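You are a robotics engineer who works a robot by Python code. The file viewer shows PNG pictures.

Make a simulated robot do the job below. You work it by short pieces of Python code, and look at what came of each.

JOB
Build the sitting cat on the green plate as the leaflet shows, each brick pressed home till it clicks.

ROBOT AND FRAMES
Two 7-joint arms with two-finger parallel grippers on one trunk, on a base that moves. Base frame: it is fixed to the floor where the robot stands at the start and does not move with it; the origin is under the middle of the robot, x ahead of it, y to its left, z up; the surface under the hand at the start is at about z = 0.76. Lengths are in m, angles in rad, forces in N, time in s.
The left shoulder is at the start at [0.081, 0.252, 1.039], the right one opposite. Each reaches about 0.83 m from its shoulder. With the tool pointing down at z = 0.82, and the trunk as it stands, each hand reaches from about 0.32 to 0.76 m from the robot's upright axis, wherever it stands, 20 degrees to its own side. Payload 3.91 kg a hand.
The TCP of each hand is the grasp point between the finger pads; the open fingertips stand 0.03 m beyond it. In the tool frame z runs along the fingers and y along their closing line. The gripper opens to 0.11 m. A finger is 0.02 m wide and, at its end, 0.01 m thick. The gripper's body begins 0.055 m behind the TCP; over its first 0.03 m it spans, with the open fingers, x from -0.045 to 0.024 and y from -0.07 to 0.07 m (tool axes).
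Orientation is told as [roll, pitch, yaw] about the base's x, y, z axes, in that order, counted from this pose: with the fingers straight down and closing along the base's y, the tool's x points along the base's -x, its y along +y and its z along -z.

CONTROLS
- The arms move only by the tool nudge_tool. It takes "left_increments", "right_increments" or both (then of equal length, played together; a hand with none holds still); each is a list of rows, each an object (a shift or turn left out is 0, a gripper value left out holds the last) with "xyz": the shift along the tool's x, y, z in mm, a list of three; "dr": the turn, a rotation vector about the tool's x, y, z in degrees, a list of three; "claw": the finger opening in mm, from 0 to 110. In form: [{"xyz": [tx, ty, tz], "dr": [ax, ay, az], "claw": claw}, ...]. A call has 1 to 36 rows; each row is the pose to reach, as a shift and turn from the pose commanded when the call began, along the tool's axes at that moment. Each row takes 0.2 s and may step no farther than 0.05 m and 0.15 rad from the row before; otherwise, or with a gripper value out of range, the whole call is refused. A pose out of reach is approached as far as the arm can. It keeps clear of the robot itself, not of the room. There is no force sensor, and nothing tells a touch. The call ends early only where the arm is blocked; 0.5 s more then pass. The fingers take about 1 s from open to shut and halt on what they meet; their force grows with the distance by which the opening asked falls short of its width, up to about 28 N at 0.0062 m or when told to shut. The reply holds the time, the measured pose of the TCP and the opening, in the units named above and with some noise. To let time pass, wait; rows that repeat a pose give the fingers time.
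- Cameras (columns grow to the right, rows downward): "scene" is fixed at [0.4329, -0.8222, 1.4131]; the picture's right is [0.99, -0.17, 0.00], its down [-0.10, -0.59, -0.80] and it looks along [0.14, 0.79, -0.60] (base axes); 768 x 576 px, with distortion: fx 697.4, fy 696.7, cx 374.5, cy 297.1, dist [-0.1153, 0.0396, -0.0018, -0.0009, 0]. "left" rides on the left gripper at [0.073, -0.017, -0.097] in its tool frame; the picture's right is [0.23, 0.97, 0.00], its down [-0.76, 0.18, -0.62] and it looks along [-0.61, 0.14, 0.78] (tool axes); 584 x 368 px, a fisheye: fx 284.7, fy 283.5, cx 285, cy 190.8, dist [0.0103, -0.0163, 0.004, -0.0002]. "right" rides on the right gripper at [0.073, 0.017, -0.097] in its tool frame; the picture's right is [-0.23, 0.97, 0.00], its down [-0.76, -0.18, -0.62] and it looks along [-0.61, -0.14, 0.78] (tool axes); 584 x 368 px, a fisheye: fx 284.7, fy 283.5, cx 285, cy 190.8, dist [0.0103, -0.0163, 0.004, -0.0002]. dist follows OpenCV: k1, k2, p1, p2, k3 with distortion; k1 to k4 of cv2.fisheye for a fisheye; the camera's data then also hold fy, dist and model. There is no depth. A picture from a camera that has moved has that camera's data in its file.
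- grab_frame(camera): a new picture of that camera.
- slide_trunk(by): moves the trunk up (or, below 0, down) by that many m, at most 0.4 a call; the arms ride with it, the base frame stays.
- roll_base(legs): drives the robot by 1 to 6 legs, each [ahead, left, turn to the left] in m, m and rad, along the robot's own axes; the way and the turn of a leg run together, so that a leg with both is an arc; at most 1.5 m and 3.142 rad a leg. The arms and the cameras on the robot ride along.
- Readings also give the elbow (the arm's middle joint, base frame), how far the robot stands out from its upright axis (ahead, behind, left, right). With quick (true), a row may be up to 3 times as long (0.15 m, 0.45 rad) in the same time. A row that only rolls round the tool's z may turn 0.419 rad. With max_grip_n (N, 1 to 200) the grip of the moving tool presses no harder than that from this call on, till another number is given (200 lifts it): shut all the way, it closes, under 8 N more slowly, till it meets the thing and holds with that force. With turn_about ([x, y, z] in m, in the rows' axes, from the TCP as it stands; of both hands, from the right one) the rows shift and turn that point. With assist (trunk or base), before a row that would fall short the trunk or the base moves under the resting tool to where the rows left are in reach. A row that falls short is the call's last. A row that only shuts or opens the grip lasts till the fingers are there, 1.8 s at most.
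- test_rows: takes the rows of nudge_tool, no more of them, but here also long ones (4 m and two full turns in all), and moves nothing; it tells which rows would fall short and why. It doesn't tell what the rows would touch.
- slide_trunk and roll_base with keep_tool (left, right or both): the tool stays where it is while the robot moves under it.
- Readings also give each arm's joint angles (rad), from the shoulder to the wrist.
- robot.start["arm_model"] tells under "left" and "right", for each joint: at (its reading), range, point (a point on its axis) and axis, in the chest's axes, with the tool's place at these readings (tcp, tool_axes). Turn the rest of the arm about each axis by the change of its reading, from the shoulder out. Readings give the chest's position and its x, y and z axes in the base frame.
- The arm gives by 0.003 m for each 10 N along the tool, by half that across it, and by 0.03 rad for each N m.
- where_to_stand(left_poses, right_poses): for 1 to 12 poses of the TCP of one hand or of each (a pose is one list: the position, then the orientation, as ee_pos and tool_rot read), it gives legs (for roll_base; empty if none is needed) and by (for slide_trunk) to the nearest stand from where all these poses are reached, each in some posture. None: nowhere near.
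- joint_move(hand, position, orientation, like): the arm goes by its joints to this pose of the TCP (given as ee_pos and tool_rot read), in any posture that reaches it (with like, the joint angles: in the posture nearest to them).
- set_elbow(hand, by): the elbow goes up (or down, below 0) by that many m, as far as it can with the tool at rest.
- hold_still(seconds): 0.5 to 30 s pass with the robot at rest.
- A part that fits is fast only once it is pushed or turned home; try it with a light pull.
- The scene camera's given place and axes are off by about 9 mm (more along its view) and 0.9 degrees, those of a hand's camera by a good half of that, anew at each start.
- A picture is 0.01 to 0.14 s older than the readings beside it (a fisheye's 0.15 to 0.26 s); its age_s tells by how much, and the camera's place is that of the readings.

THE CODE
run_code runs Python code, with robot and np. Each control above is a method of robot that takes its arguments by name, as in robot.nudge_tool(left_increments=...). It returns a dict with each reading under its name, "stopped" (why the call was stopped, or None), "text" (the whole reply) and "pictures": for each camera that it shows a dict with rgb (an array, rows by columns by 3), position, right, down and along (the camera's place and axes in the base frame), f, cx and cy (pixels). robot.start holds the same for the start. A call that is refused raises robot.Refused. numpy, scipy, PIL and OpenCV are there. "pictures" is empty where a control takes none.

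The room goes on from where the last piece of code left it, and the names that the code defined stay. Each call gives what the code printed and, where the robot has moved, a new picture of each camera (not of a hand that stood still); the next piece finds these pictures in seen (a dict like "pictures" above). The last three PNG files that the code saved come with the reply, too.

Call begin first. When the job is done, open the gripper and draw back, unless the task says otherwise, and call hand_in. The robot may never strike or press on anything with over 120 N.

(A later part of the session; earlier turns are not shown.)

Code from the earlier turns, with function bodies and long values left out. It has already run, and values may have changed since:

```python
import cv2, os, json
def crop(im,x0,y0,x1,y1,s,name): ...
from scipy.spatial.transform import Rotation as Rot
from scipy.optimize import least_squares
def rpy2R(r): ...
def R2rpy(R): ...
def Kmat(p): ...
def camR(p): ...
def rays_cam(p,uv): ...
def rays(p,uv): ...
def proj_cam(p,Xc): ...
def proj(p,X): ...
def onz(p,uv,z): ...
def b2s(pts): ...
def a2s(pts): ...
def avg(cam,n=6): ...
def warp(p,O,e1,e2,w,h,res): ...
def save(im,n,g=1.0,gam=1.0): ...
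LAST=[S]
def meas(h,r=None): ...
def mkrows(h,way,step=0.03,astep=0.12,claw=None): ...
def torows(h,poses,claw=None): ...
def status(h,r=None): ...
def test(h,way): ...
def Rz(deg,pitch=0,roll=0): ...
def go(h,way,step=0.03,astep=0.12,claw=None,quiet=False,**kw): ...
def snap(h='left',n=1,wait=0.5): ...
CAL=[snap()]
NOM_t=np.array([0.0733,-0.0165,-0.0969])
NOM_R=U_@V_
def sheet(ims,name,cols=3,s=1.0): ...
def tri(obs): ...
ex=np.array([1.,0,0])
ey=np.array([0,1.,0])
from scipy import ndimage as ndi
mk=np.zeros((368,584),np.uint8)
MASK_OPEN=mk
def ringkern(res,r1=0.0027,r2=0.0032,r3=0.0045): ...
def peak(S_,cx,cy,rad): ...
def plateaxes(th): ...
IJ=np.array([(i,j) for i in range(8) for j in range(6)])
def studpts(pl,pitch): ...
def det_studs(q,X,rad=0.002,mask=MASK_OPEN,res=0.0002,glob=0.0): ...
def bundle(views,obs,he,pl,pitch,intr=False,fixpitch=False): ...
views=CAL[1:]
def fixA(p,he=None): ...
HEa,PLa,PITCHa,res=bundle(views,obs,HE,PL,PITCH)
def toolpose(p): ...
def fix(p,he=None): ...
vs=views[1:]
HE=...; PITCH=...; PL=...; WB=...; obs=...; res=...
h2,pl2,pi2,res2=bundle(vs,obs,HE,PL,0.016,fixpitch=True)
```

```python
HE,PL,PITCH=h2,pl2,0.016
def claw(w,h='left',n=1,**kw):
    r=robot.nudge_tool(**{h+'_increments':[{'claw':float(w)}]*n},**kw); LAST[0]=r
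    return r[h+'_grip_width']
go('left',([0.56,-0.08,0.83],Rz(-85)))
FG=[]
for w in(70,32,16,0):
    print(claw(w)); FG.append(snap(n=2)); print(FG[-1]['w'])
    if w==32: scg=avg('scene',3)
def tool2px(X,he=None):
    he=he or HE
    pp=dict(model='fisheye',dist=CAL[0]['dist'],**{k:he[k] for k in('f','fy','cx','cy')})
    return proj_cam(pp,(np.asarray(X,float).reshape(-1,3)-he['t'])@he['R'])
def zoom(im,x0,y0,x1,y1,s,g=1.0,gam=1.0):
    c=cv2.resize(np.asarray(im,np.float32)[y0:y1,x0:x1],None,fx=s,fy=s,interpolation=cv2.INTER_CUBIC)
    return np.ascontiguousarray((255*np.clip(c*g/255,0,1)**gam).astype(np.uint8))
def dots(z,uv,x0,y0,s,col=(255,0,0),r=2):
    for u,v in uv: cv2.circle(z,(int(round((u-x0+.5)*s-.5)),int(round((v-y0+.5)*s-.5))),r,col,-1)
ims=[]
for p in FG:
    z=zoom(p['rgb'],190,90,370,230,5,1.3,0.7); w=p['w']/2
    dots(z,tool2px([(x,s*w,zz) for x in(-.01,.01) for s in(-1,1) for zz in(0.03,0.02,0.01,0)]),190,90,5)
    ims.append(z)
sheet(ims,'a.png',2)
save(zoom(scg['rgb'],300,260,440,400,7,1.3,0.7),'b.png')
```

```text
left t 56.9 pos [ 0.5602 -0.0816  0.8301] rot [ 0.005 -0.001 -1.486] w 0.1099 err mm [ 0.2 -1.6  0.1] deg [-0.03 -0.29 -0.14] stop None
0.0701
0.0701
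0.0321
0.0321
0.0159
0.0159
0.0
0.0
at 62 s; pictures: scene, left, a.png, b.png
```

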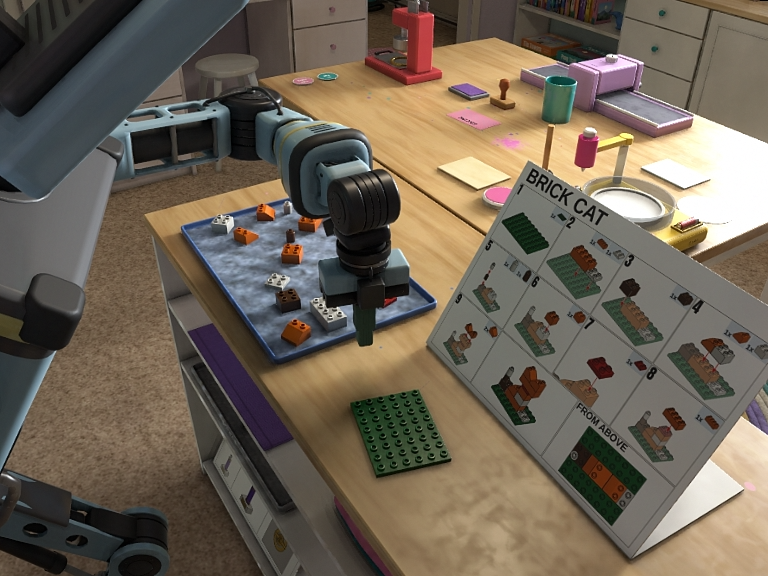

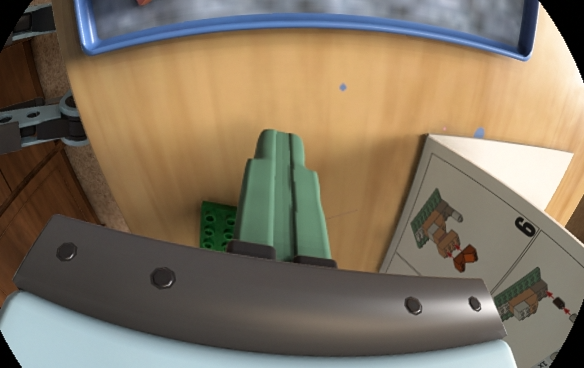

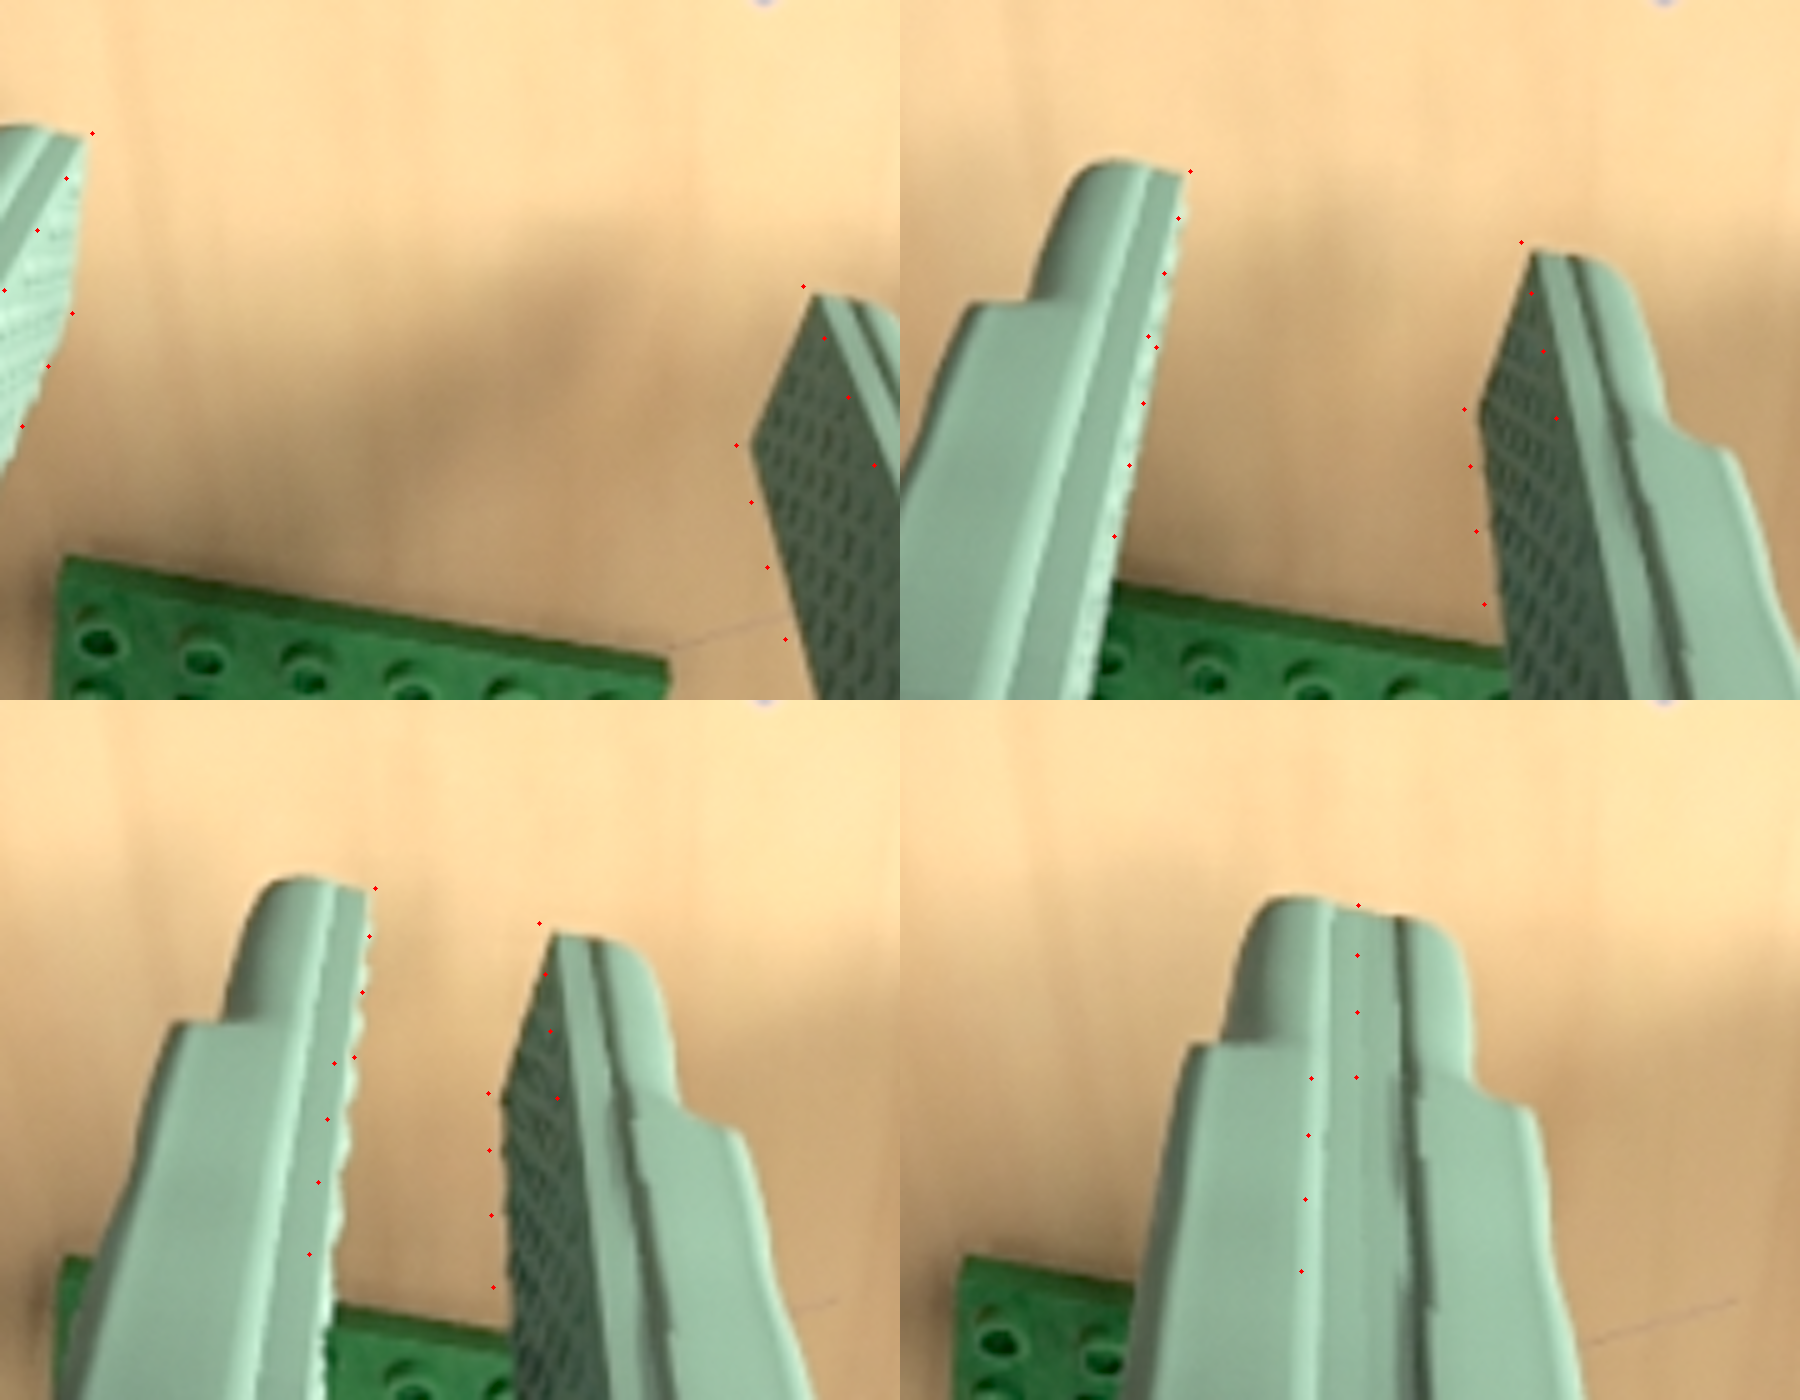

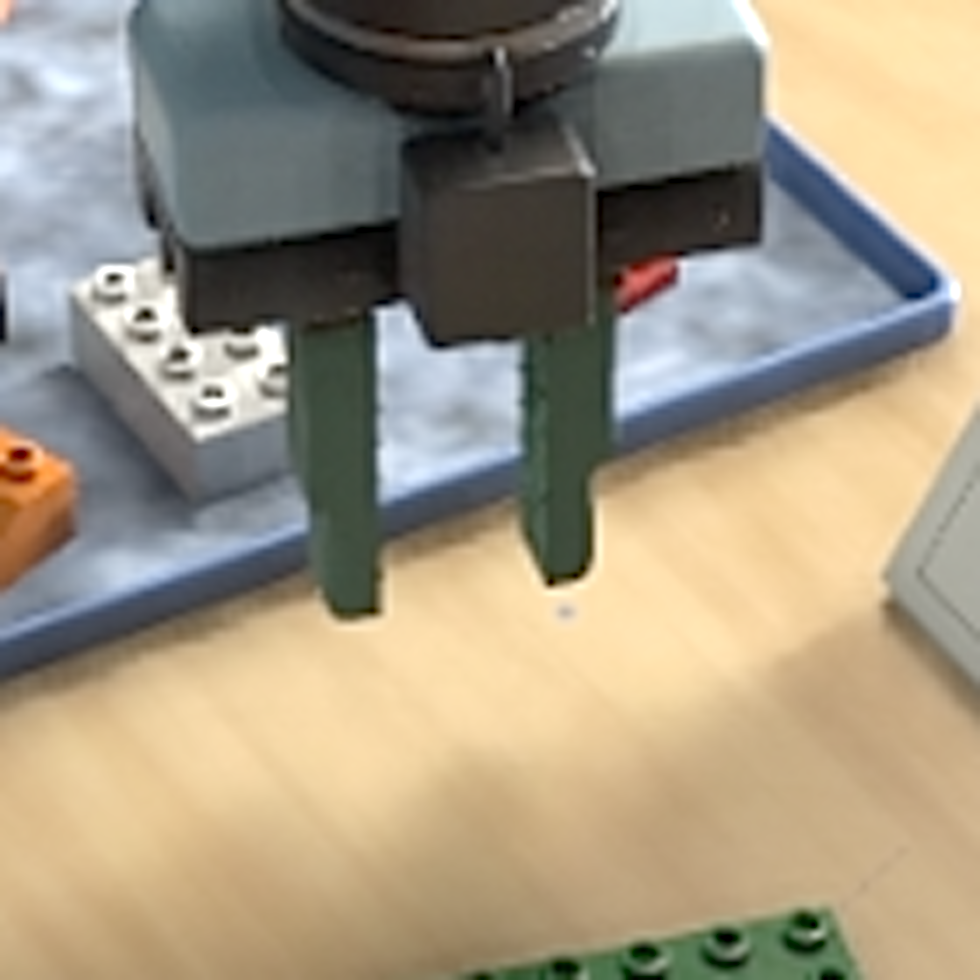

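```python
SUR=[]
go('left',([0.56,-0.05,0.90],Rz(-40)),claw=110)
for pos,R in [([0.53,0.0,0.85],Rz(10)),([0.57,0.06,0.86],Rz(10)),([0.50,0.12,0.86],Rz(15)),([0.49,0.25,0.86],Rz(15)),([0.41,0.26,0.86],Rz(15))]:
    go('left',(pos,R))
    SUR.append(snap(n=2))
sheet([zoom(p['rgb'],100,0,470,270,2.4,1.1,0.85) for p in SUR]+[zoom(SUR[0]['rgb'],100,0,470,270,2.4)*0],'a.png',2)
```

```text
left t 63.4 pos [ 0.5606 -0.0496  0.9   ] rot [-0.001  0.    -0.693] w 0.1097 err mm [0.6 0.4 0. ] deg [-0.04  0.04  0.29] stop None
left t 65.4 pos [ 0.5306 -0.      0.85  ] rot [-0.001 -0.004  0.18 ] w 0.1097 err mm [ 0.6 -0.   0. ] deg [-0.02 -0.24  0.31] stop None
left t 66.9 pos [0.5696 0.0607 0.8622] rot [-0.001 -0.001  0.176] w 0.1097 err mm [-0.4  0.7  2.2] deg [-0.05 -0.07  0.08] stop None
left t 68.7 pos [0.5005 0.1201 0.8601] rot [ 0.001 -0.003  0.257] w 0.1097 err mm [0.5 0.1 0.1] deg [ 0.1  -0.15 -0.27] stop None
left t 70.7 pos [0.4912 0.2505 0.8597] rot [0.    0.001 0.256] w 0.1097 err mm [ 1.2  0.5 -0.3] deg [-0.01  0.06 -0.33] stop None
left t 72.2 pos [0.4101 0.2588 0.8607] rot [ 0.001 -0.001  0.256] w 0.1097 err mm [ 0.1 -1.2  0.7] deg [ 0.07 -0.04 -0.33] stop None
at 73 s; pictures: scene, left, a.png
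```

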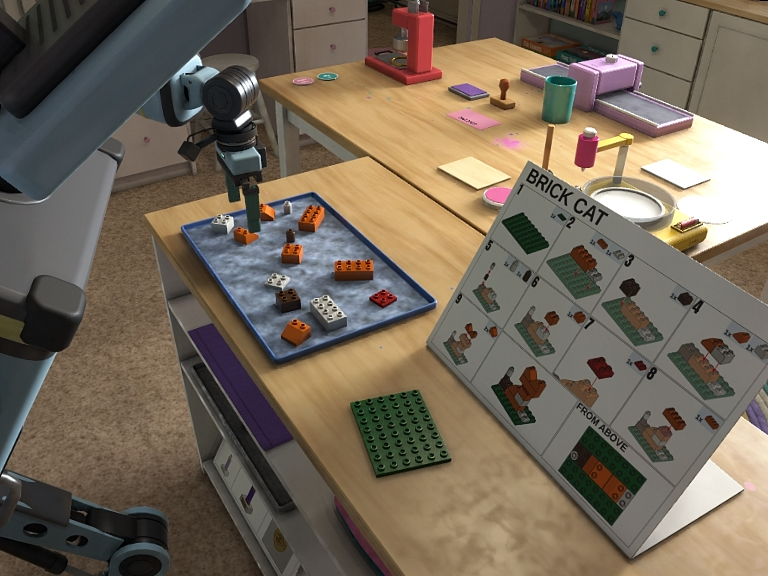

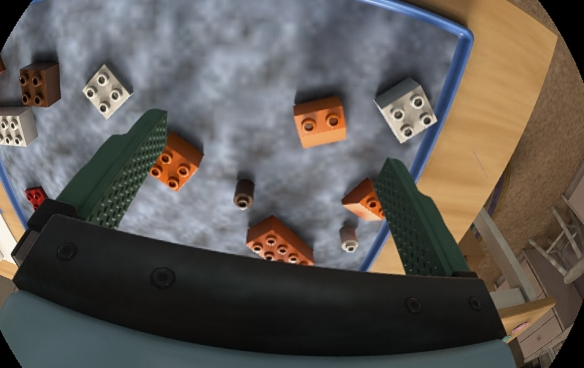

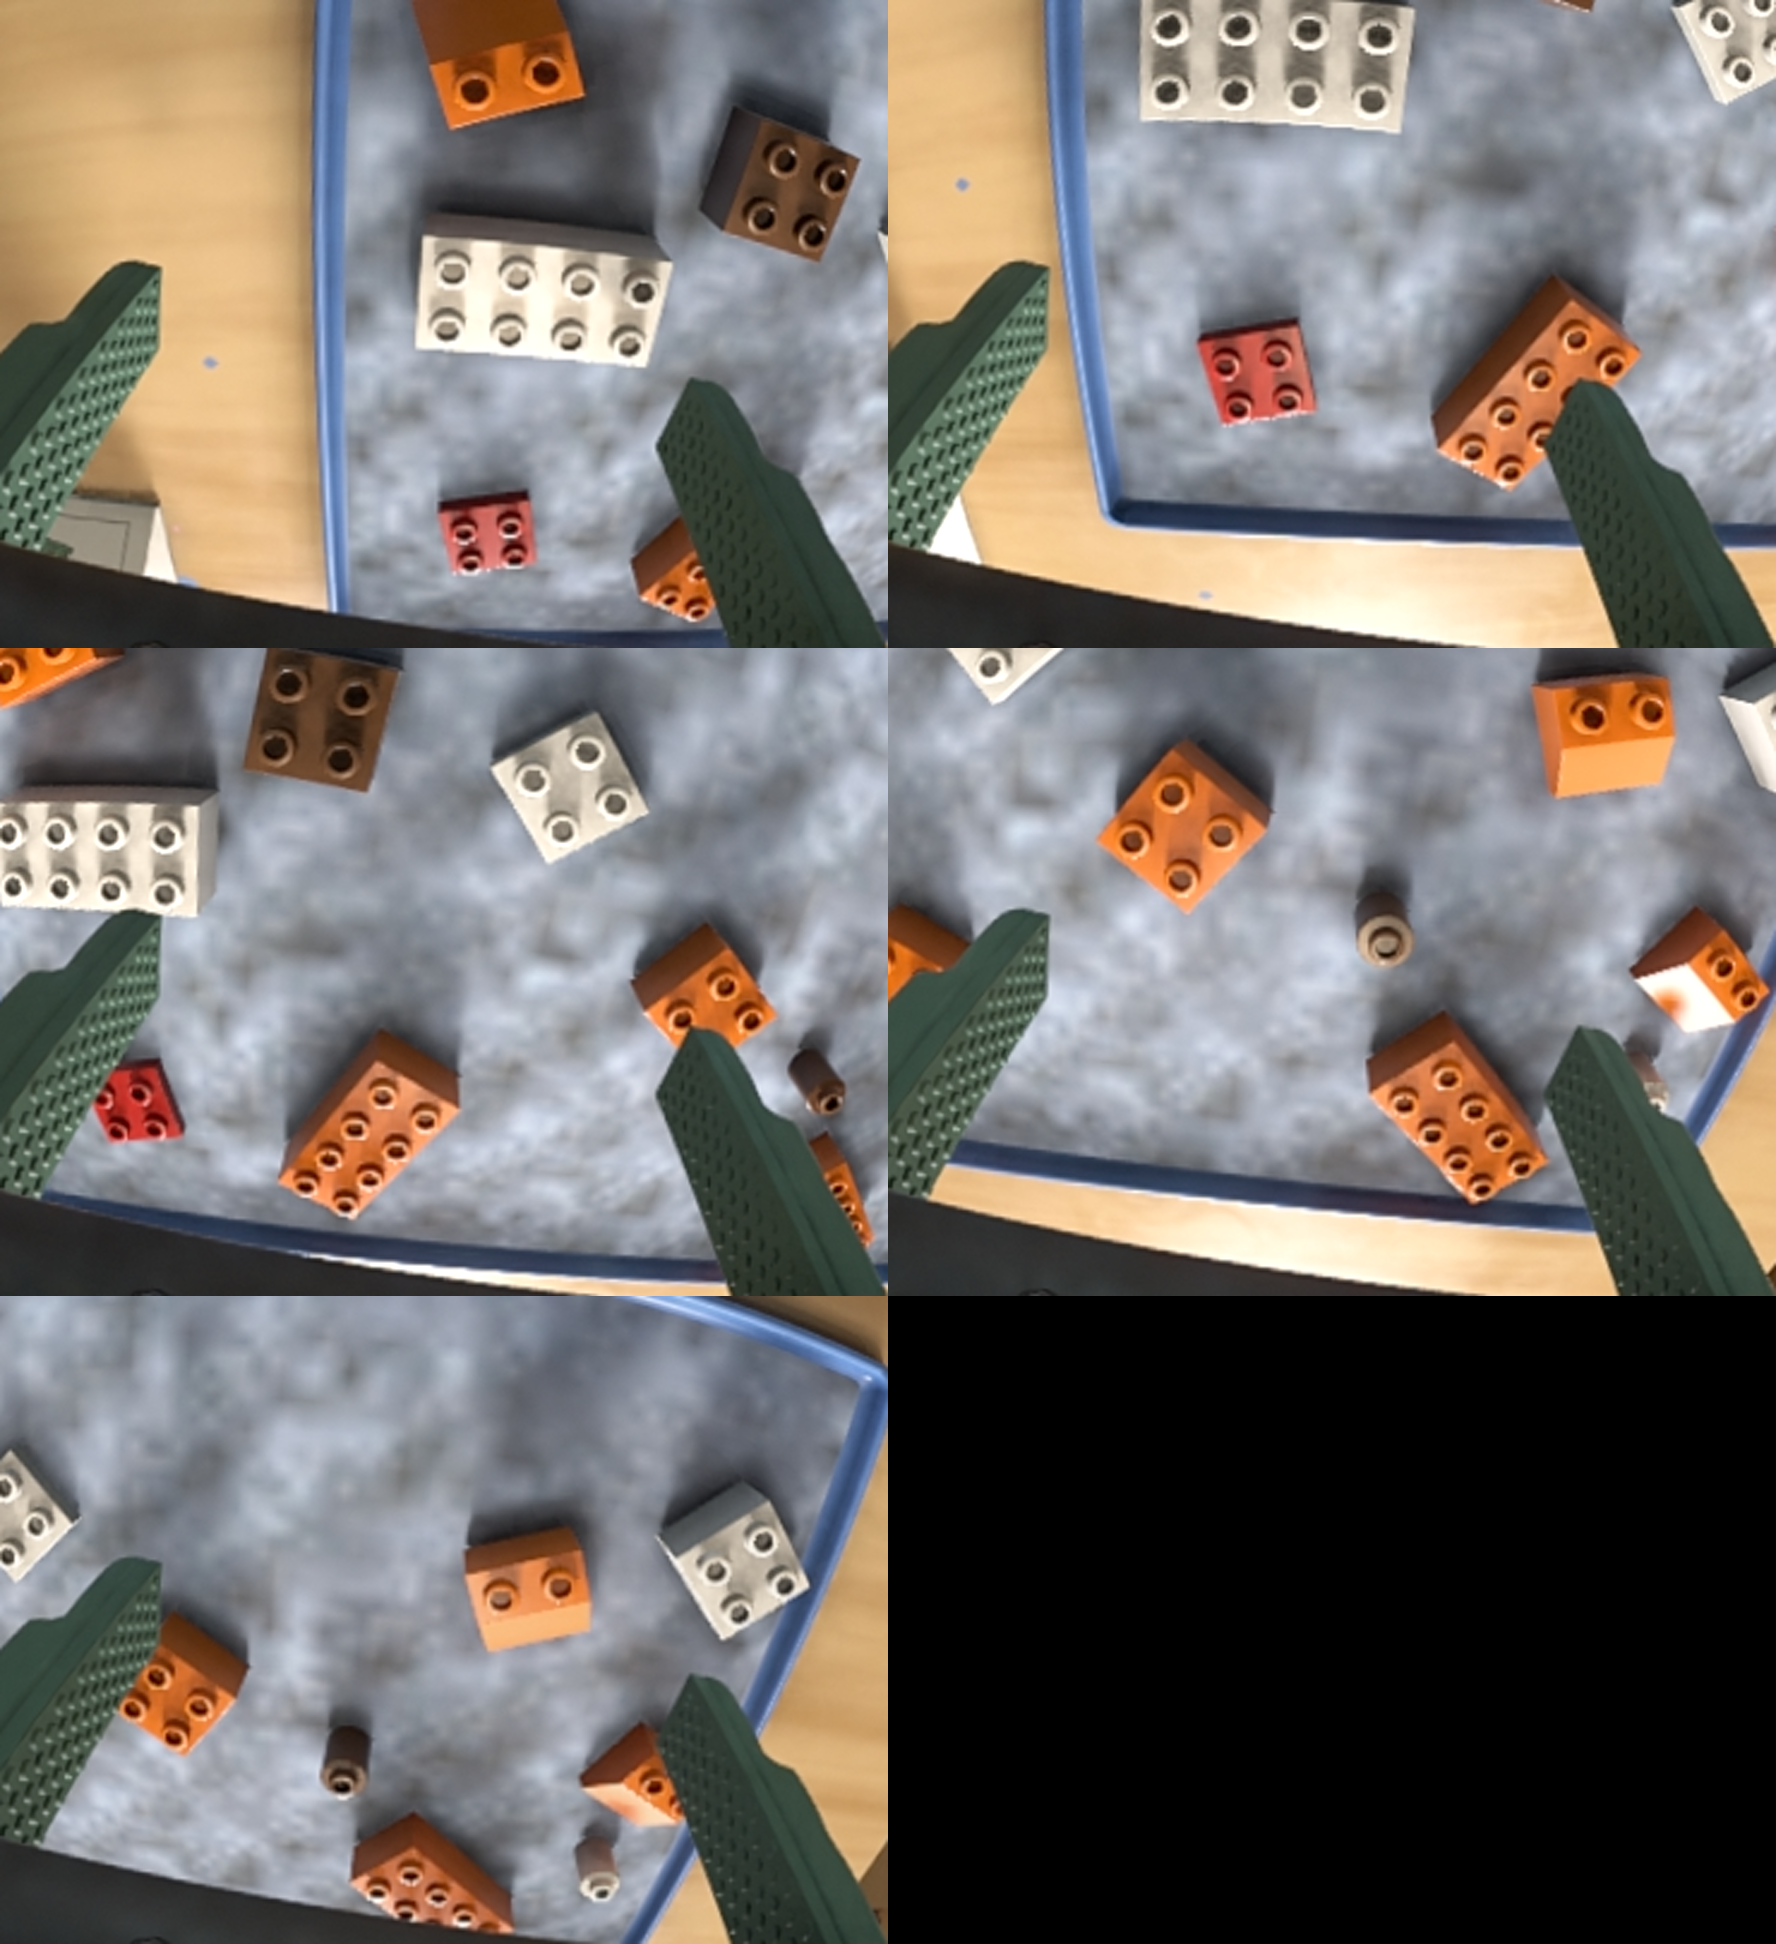

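```python
DIM=dict(H=0.0192,Hp=0.0064,sh=0.0036,ro=0.0047,ri=0.003,gap=0.0002,lip=0.0036,rr=0.0078)
def T4(p,R=np.eye(3)):
    T=np.eye(4);T[:3,:3]=R;T[:3,3]=p;return T
def Txy(x,y,z,th): return T4([x,y,z],Rot.from_euler('z',th).as_matrix())
def app(T,X): return np.asarray(X,float)@T[:3,:3].T+T[:3,3]
def boxpl(lo,hi): return np.array([[1,0,0,hi[0]],[-1,0,0,-lo[0]],[0,1,0,hi[1]],[0,-1,0,-lo[1]],[0,0,1,hi[2]],[0,0,-1,-lo[2]]],float)
def cylpl(x,y,r,z0,z1,n=12):
    a=np.arange(n)*2*np.pi/n; r=r*np.cos(np.pi/n)
    return np.r_[np.c_[np.cos(a),np.sin(a),0*a,r+x*np.cos(a)+y*np.sin(a)],[[0,0,1,z1],[0,0,-1,-z0]]]
KIND={'plate':(8,6,'Hp'),'b24':(4,2,'H'),'b22':(2,2,'H'),'p22':(2,2,'Hp'),'slope':(2,2,'H'),'round':(1,1,'H')}
def model(kind,D=None,camloc=None):
    D=D or DIM; nx,ny,hk=KIND[kind]; H=D[hk]; a=nx*0.008-D['gap']; b=ny*0.008-D['gap']
    P=[];Tn=[];W=[];prims=[]
    def seg(p,q,n,w=1):
        p=np.array(p,float);q=np.array(q,float); t=np.linspace(0,1,n+2)[1:-1]
        P.extend(p+np.outer(t,q-p)); Tn.extend([(q-p)/np.linalg.norm(q-p)]*n); W.extend([w]*n)
    def circ(x,y,z,r,n,w=1):
        t=np.arange(n)*2*np.pi/n
        P.extend(np.c_[x+r*np.cos(t),y+r*np.sin(t),z+0*t]); Tn.extend(np.c_[-np.sin(t),np.cos(t),0*t]); W.extend([w]*n)
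    studs=[((i-(nx-1)/2)*0.016,(j-(ny-1)/2)*0.016) for i in range(nx) for j in range(ny)]
    if kind=='round':
        r=D['rr']; circ(0,0,H,r,32); circ(0,0,0,r,32,0.4); prims.append(cylpl(0,0,r,0,H,24))
        if camloc is not None:
            d=np.hypot(*camloc[:2]); a0=np.arctan2(camloc[1],camloc[0]); da=np.arccos(min(r/d,1))
            for s in(-1,1):
                x,y=r*np.cos(a0+s*da),r*np.sin(a0+s*da); seg([x,y,0.002],[x,y,H],10)
    else:
        nz=8 if hk=='H' else 2; pl=boxpl([-a,-b,0],[a,b,H])
        if kind=='slope':
            studs=studs[2:]; L=D['lip']; n=np.array([-(H-L),0,a]); n/=np.linalg.norm(n)
            pl=np.r_[pl,[[*n,n[2]*H]]]
            for s in(-1,1):
                seg([-a,s*b,L],[0,s*b,H],12); seg([0,s*b,H],[a,s*b,H],8); seg([a,s*b,0],[a,s*b,H],8); seg([-a,s*b,0],[a,s*b,0],14,0.4)
            seg([-a,-b,L],[-a,b,L],14,0.6); seg([0,-b,H],[0,b,H],14); seg([a,-b,H],[a,b,H],14); seg([a,-b,0],[a,b,0],14,0.4); seg([-a,-b,0],[-a,b,0],14,0.4)
        else:
            for s in(-1,1):
                for z,w in((H,1),(0,0.4)):
                    seg([-a,s*b,z],[a,s*b,z],nx*8,w); seg([s*a,-b,z],[s*a,b,z],ny*8,w)
                for t in(-1,1): seg([s*a,t*b,0],[s*a,t*b,H],nz)
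        prims.append(pl)
    for x,y in studs:
        circ(x,y,H+D['sh'],D['ri'],12); circ(x,y,H+D['sh'],D['ro'],12,0.6); prims.append(cylpl(x,y,D['ro'],H,H+D['sh']))
    return dict(P=np.array(P),T=np.array(Tn),W=np.array(W,float),prims=prims,studs=np.array([(x,y,H+D['sh']) for x,y in studs]),H=H)
def occluded(C,X,T,prims,eps=0.0005):
    Ti=np.linalg.inv(T); c=app(Ti,C); x=app(Ti,X); d=x-c; L=np.linalg.norm(d,axis=1); d=d/L[:,None]
    occ=np.zeros(len(X),bool)
    for pl in prims:
        num=pl[:,3]-1e-4-pl[:,:3]@c; den=d@pl[:,:3].T
        with np.errstate(divide='ignore',invalid='ignore'): t=num/den
        t0=np.where(den<0,t,-1).max(1); t1=np.where(den>0,t,9).min(1)
        occ|=(t0<t1)&(t0<L-eps)&(t1>0)
    return occ
def gripprims(w,m=0.001):
    h=w/2
    return [boxpl([-.01-m,h+.0005-m,-.06],[.01+m,h+.0105+m,.03+m]),boxpl([-.01-m,-h-.0105-m,-.06],[.01+m,-h-.0005+m,.03+m]),
            boxpl([-.01-m,h+.002,-.06],[.01+m,h+.0155+m,.004]),boxpl([-.01-m,-h-.0155-m,-.06],[.01+m,-h-.002,.004])]
MB=np.zeros((368,584),np.uint8); cv2.fillPoly(MB,[np.array([(0,205),(55,205),(160,228),(260,238),(330,250),(402,264),(584,268),(584,368),(0,368)])],1)
def visible(q,X,objs):
    occ=np.zeros(len(X),bool)
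    for kind,T in objs: occ|=occluded(q['position'],X,T,MOD[kind]['prims'])
    if 'Pt' in q: occ|=occluded(q['position'],X,T4(q['Pt'],q['Rt']),gripprims(q['w']),eps=0)
    uv=proj(q,X); H,W=q['rgb'].shape[:2]
    ok=~occ&(uv[:,0]>3)&(uv[:,0]<W-4)&(uv[:,1]>3)&(uv[:,1]<H-4)
    if 'Pt' in q: ok[ok]=MB[uv[ok,1].astype(int),uv[ok,0].astype(int)]==0
    return ok
MOD={k:model(k) for k in KIND}
def feat(q):
    if '_f' not in q:
        g=np.sqrt(np.clip(np.asarray(q['rgb'],np.float32),0,255)+8)*16
        q['_f']=cv2.resize(g,None,fx=4,fy=4,interpolation=cv2.INTER_CUBIC)
    return q['_f']
def samp(q,uv):
    uv=((uv+.5)*4-.5).astype(np.float32)
    return cv2.remap(feat(q),uv[...,0],uv[...,1],cv2.INTER_LINEAR)
def mdl(q,kind,T,D=None): 
    if kind=='round' or D: return model(kind,D,app(np.linalg.inv(T),q['position']))
    return MOD[kind]
def search(q,kind,T,others=(),rad=2.0,D=None):
    m=mdl(q,kind,T,D); X=app(T,m['P']); ok=visible(q,X,[(kind,T)]+list(others)); idx=np.where(ok)[0]
    if len(idx)==0: return idx,np.zeros((0,2)),np.zeros((0,2)),np.zeros(0)
    X=X[ok]; uv=proj(q,X); t=proj(q,X+1e-4*m['T'][ok]@T[:3,:3].T)-uv; t/=np.linalg.norm(t,axis=1)[:,None]+1e-12; n=np.c_[-t[:,1],t[:,0]]
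    s=np.arange(-rad,rad+.01,0.125)
    Pp=uv[:,None]+s[None,:,None]*n[:,None]
    G=0
    for o in(-.5,0,.5): G=G+samp(q,Pp+.5*n[:,None]+o*t[:,None])-samp(q,Pp-.5*n[:,None]+o*t[:,None])
    G=np.linalg.norm(G,axis=2)/3
    lm=np.zeros_like(G,bool); lm[:,1:-1]=(G[:,1:-1]>=G[:,:-2])&(G[:,1:-1]>G[:,2:])
    sc_=np.where(lm,np.sqrt(G)*np.exp(-0.5*(s/rad*1.1)**2),0); k=sc_.argmax(1); g=G[np.arange(len(k)),k]*(sc_.max(1)>0)
    w=m['W'][ok]*np.clip((g-3)/20,0,1)
    return idx,uv+s[k][:,None]*n,n,w
def dT(x,about=np.zeros(3)):
    R=Rot.from_rotvec(np.array(x[3:6])*1e-2).as_matrix(); return T4(np.array(x[:3])*1e-3+about-R@about,R)
def fit(qs,kind,T,dof=(0,1,5),others=(),rads=(4,3,2,1.5,1.2),prior=None,verbose=False):
    dof=list(dof); ab=np.array([0,0,MOD[kind]['H']]); T0=T.copy(); x=np.zeros(len(dof))
    pr=np.array(prior if prior is not None else [100]*6,float)[dof]
    def mk(x):
        y=np.zeros(6);y[dof]=x; return T0@dT(y,ab)
    for rad in rads:
        T=mk(x); M=[(q,mdl(q,kind,T)['P'])+search(q,kind,T,others,rad) for q in qs]
        def f(x):
            T=mk(x)
            return np.concatenate([((proj(q,app(T,P[idx]))-uv)*n).sum(1)*np.sqrt(w) for q,P,idx,uv,n,w in M if len(idx)]+[x/pr*0.4])
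        s=least_squares(f,x,loss='cauchy',f_scale=max(0.35,rad/4),diff_step=None,x_scale=1.0); x=s.x
    W=np.concatenate([m[-1] for m in M]); r=s.fun[:len(W)]
    info=dict(n=len(W),w=round(W.sum(),1),rms=round(np.sqrt((r**2).sum()/max(W.sum(),1e-9)),3),x=x.round(2))
    if verbose: print(kind,info)
    return mk(x),info
def overlay(q,objs,box=None,s=5,g=1.2,gam=0.8,others=(),half=None,col=None):
    if box is None:
        uv=np.concatenate([proj(q,app(T,MOD[k]['P'])) for k,T in objs]); c=(uv.min(0)+uv.max(0))/2
        h=half or int((uv.max(0)-uv.min(0)).max()/2+12); H,W=q['rgb'].shape[:2]
        x0=int(np.clip(c[0]-h,0,W-2*h));y0=int(np.clip(c[1]-h,0,H-2*h)); box=(x0,y0,x0+2*h,y0+2*h)
    z=zoom(q['rgb'],*box,s,g,gam)
    for i,(k,T) in enumerate(objs):
        X=app(T,mdl(q,k,T)['P']); ok=visible(q,X,list(objs)+list(others))
        dots(z,proj(q,X[ok]),box[0],box[1],s,(col or [(0,255,255),(255,0,255),(255,255,0)])[i%3 if col is None else i],1)
    return z
QS=[fix(p) for p in SUR]
def sp(i,x,y): return np.array([(x-888*(i%2)+.5)/2.4-.5+100,(y-648*(i//2)+.5)/2.4-.5])
ZF=0.764
def init(kind,i,a,b,ia,ib):
    m=MOD[kind]; A,B=onz(QS[i],[sp(i,*a),sp(i,*b)],ZF+m['studs'][0,2]); sa,sb=m['studs'][ia],m['studs'][ib]
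    th=np.arctan2(*(B-A)[1::-1])-np.arctan2(*(sb-sa)[1::-1]) if ia!=ib else 0
    T=Txy(0,0,0,th); c=(A+B)/2-app(T,(sa+sb)/2); return kind,Txy(c[0],c[1],ZF,th)
BR={'s1':init('slope',0,(474,89),(543,73),0,1),'w24':init('b24',0,(452,269),(643,290),0,6),'br':init('b22',2,(288,683),(355,696),0,2),
 'wp':init('p22',2,(533,780),(586,751),0,2),'red':init('p22',1,(1226,365),(1278,355),0,2),'oa':init('b24',2,(383,1093),(305,1185),1,7),
 'o22':init('b22',3,(1172,793),(1223,834),0,2),'rb':init('round',3,(1386,945),(1386,945),0,0),'ob':init('b24',3,(1404,1103),(1482,1187),0,6),
 's2':init('slope',4,(560,1586),(500,1597),0,1),'w22':init('b22',4,(714,1569),(761,1539),0,2),'s3':init('slope',3,(1748,997),(1723,967),0,1),'rw':init('round',4,(601,1893),(601,1893),0,0)}
VW={'s1':[0],'w24':[0,2],'br':[0,2],'wp':[2,4],'red':[0,1],'oa':[1,2],'o22':[3,4,2],'rb':[3,4],'ob':[3,4],'s2':[4,3],'w22':[4],'s3':[3,4],'rw':[4]}
sheet([cv2.resize(overlay(QS[VW[n][0]],[BR[n]]),(420,420)) for n in BR],'a.png',4)
```

```text
at 73 s; pictures: a.png
```

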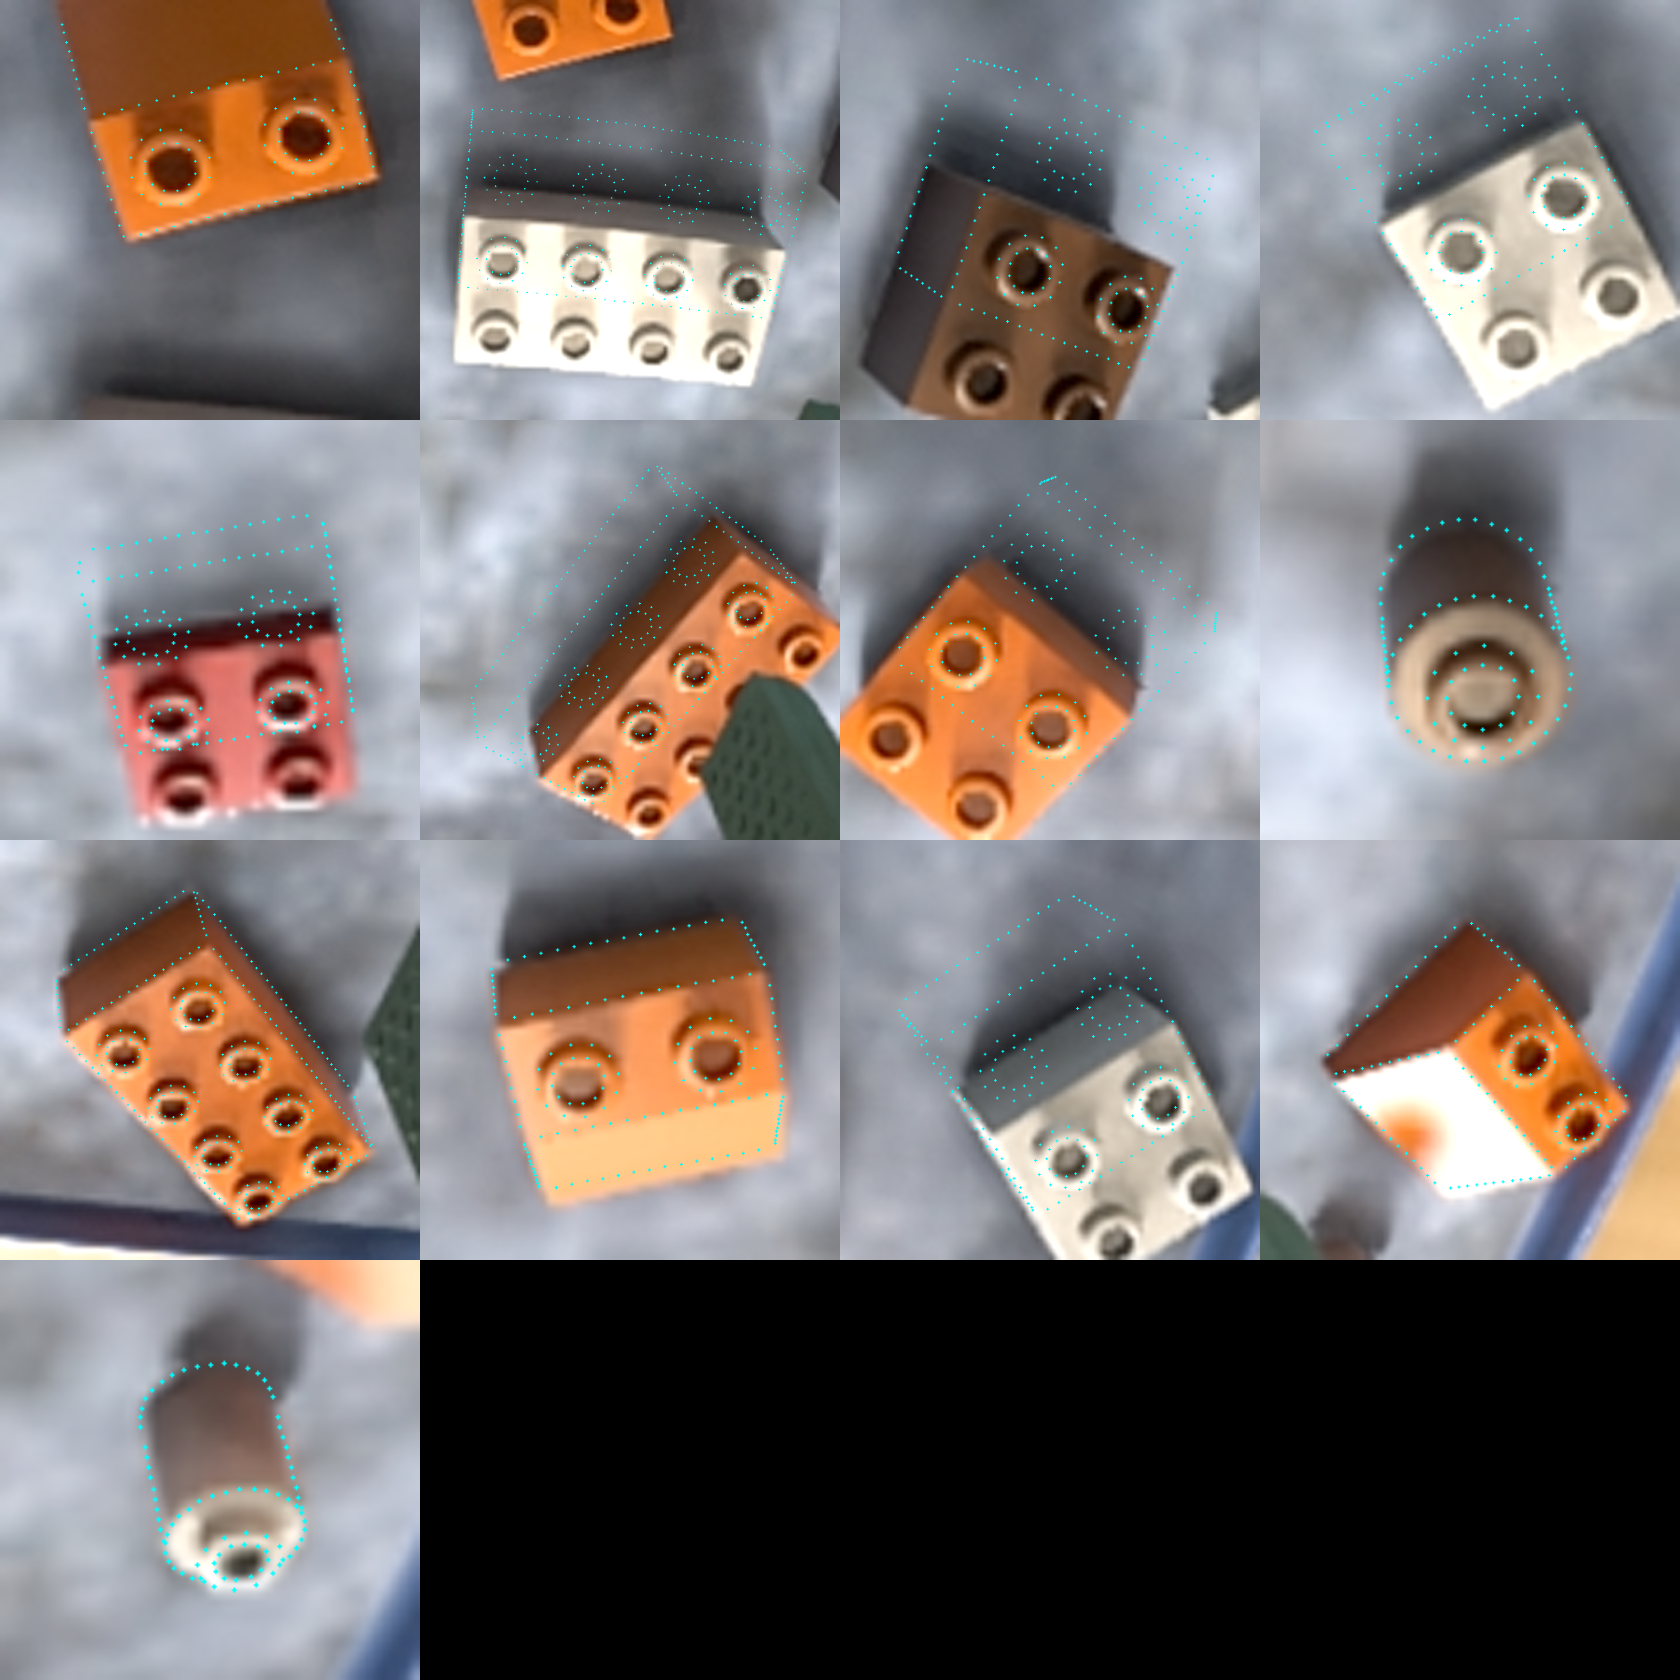

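```python
for n in('w24','br','wp','red','o22','w22'): BR[n]=(BR[n][0],BR[n][1]@T4([0,-0.016,0]))
BR['oa']=('b24',BR['oa'][1]@T4([0,0.016,0]))
for n in BR:
    k,T=BR[n]; T,inf=fit([QS[i] for i in VW[n]],k,T,dof=(0,1) if k=='round' else (0,1,5),rads=(2.5,2,1.5,1.2)); BR[n]=(k,T); print(n,inf)
def fitdims(items,keys):
    # items: (q,kind,T) each with its own x,y,z,yaw
    D=dict(DIM); Ts=[T for q,k,T in items]
    for rad in(2,1.5,1.2,1.2):
        M=[search(q,k,T,rad=rad,D=D) for (q,k,_),T in zip(items,Ts)]
        def f(x):
            Dd=dict(D)
            for i,k in enumerate(keys): Dd[k]=D[k]+x[i]*1e-3
            ms={k:model(k,Dd) for k in set(i[1] for i in items)}; r=[]
            for j,((q,k,_),T,(idx,uv,n,w)) in enumerate(zip(items,Ts,M)):
                y=x[len(keys)+4*j:][:4]; P=ms[k]['P'] if k!='round' else mdl(q,k,T,Dd)['P']
                r.append(((proj(q,app(T@dT([y[0],y[1],y[2],0,0,y[3]]),P[idx]))-uv)*n).sum(1)*np.sqrt(w))
            return np.concatenate(r+[x*0.05])
        s=least_squares(f,np.zeros(len(keys)+4*len(items)),loss='cauchy',f_scale=0.4,max_nfev=15); x=s.x
        for i,k in enumerate(keys): D[k]+=x[i]*1e-3
        Ts=[T@dT([y[0],y[1],y[2],0,0,y[3]]) for T,y in zip(Ts,x[len(keys):].reshape(-1,4))]
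        print({k:round(v*1000,2) for k,v in D.items()})
    print([round(T[2,3]*1000,1) for T in Ts]); return D,Ts
items=[(QS[i],)+BR[n] for n in BR if BR[n][0]!='round' for i in VW[n][:2]]
D,Ts=fitdims(items,['H','Hp','sh','ro','ri','gap','lip'])
sheet([cv2.resize(overlay(QS[VW[n][0]],[BR[n]]),(420,420)) for n in BR],'a.png',4)
```

```text
s1 {'n': 108, 'w': np.float64(91.6), 'rms': np.float64(0.299), 'x': array([0.24, 0.16, 1.  ])}
w24 {'n': 705, 'w': np.float64(518.6), 'rms': np.float64(0.436), 'x': array([ 0.25, -0.89,  0.81])}
br {'n': 408, 'w': np.float64(311.1), 'rms': np.float64(0.544), 'x': array([-0.08,  0.1 , -0.36])}
wp {'n': 379, 'w': np.float64(273.7), 'rms': np.float64(0.54), 'x': array([-0.24, -0.09, -2.33])}
red {'n': 377, 'w': np.float64(270.4), 'rms': np.float64(0.503), 'x': array([-0.6 ,  1.08, -3.28])}
oa {'n': 653, 'w': np.float64(493.0), 'rms': np.float64(0.47), 'x': array([ 1.39,  0.66, -0.51])}
o22 {'n': 505, 'w': np.float64(370.9), 'rms': np.float64(0.508), 'x': array([-0.23, -0.38, -1.88])}
rb {'n': 186, 'w': np.float64(125.1), 'rms': np.float64(0.591), 'x': array([ 0.28, -0.45])}
ob {'n': 438, 'w': np.float64(313.7), 'rms': np.float64(0.439), 'x': array([ 0.89, -0.65, -0.81])}
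s2 {'n': 334, 'w': np.float64(190.6), 'rms': np.float64(0.553), 'x': array([-0.62, -0.28,  2.85])}
w22 {'n': 216, 'w': np.float64(166.2), 'rms': np.float64(0.425), 'x': array([ 0.09, -0.79, -1.8 ])}
s3 {'n': 241, 'w': np.float64(168.6), 'rms': np.float64(0.547), 'x': array([-0.1 , -0.18, -2.5 ])}
rw {'n': 88, 'w': np.float64(68.3), 'rms': np.float64(0.526), 'x': array([-0.42,  0.18])}
{'H': np.float64(18.91), 'Hp': np.float64(5.67), 'sh': np.float64(4.08), 'ro': np.float64(4.56), 'ri': np.float64(2.75), 'gap': np.float64(0.17), 'lip': np.float64(6.48), 'rr': 7.8}
{'H': np.float64(18.96), 'Hp': np.float64(5.62), 'sh': np.float64(4.15), 'ro': np.float64(4.56), 'ri': np.float64(2.75), 'gap': np.float64(0.18), 'lip': np.float64(6.76), 'rr': 7.8}
{'H': np.float64(18.97), 'Hp': np.float64(5.69), 'sh': np.float64(4.15), 'ro': np.float64(4.56), 'ri': np.float64(2.75), 'gap': np.float64(0.18), 'lip': np.float64(6.74), 'rr': 7.8}
{'H': np.float64(18.98), 'Hp': np.float64(5.69), 'sh': np.float64(4.15), 'ro': np.float64(4.56), 'ri': np.float64(2.75), 'gap': np.float64(0.18), 'lip': np.float64(6.76), 'rr': 7.8}
[np.float64(763.6), np.float64(763.1), np.float64(764.1), np.float64(761.2), np.float64(762.3), np.float64(764.9), np.float64(765.0), np.float64(763.3), np.float64(765.9), np.float64(764.4), np.float64(763.9), np.float64(763.4), np.float64(761.6), np.float64(763.1), np.float64(759.7), np.float64(763.4), np.float64(762.9), np.float64(763.7), np.float64(762.6), np.float64(765.9)]
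at 73 s; pictures: a.png
```

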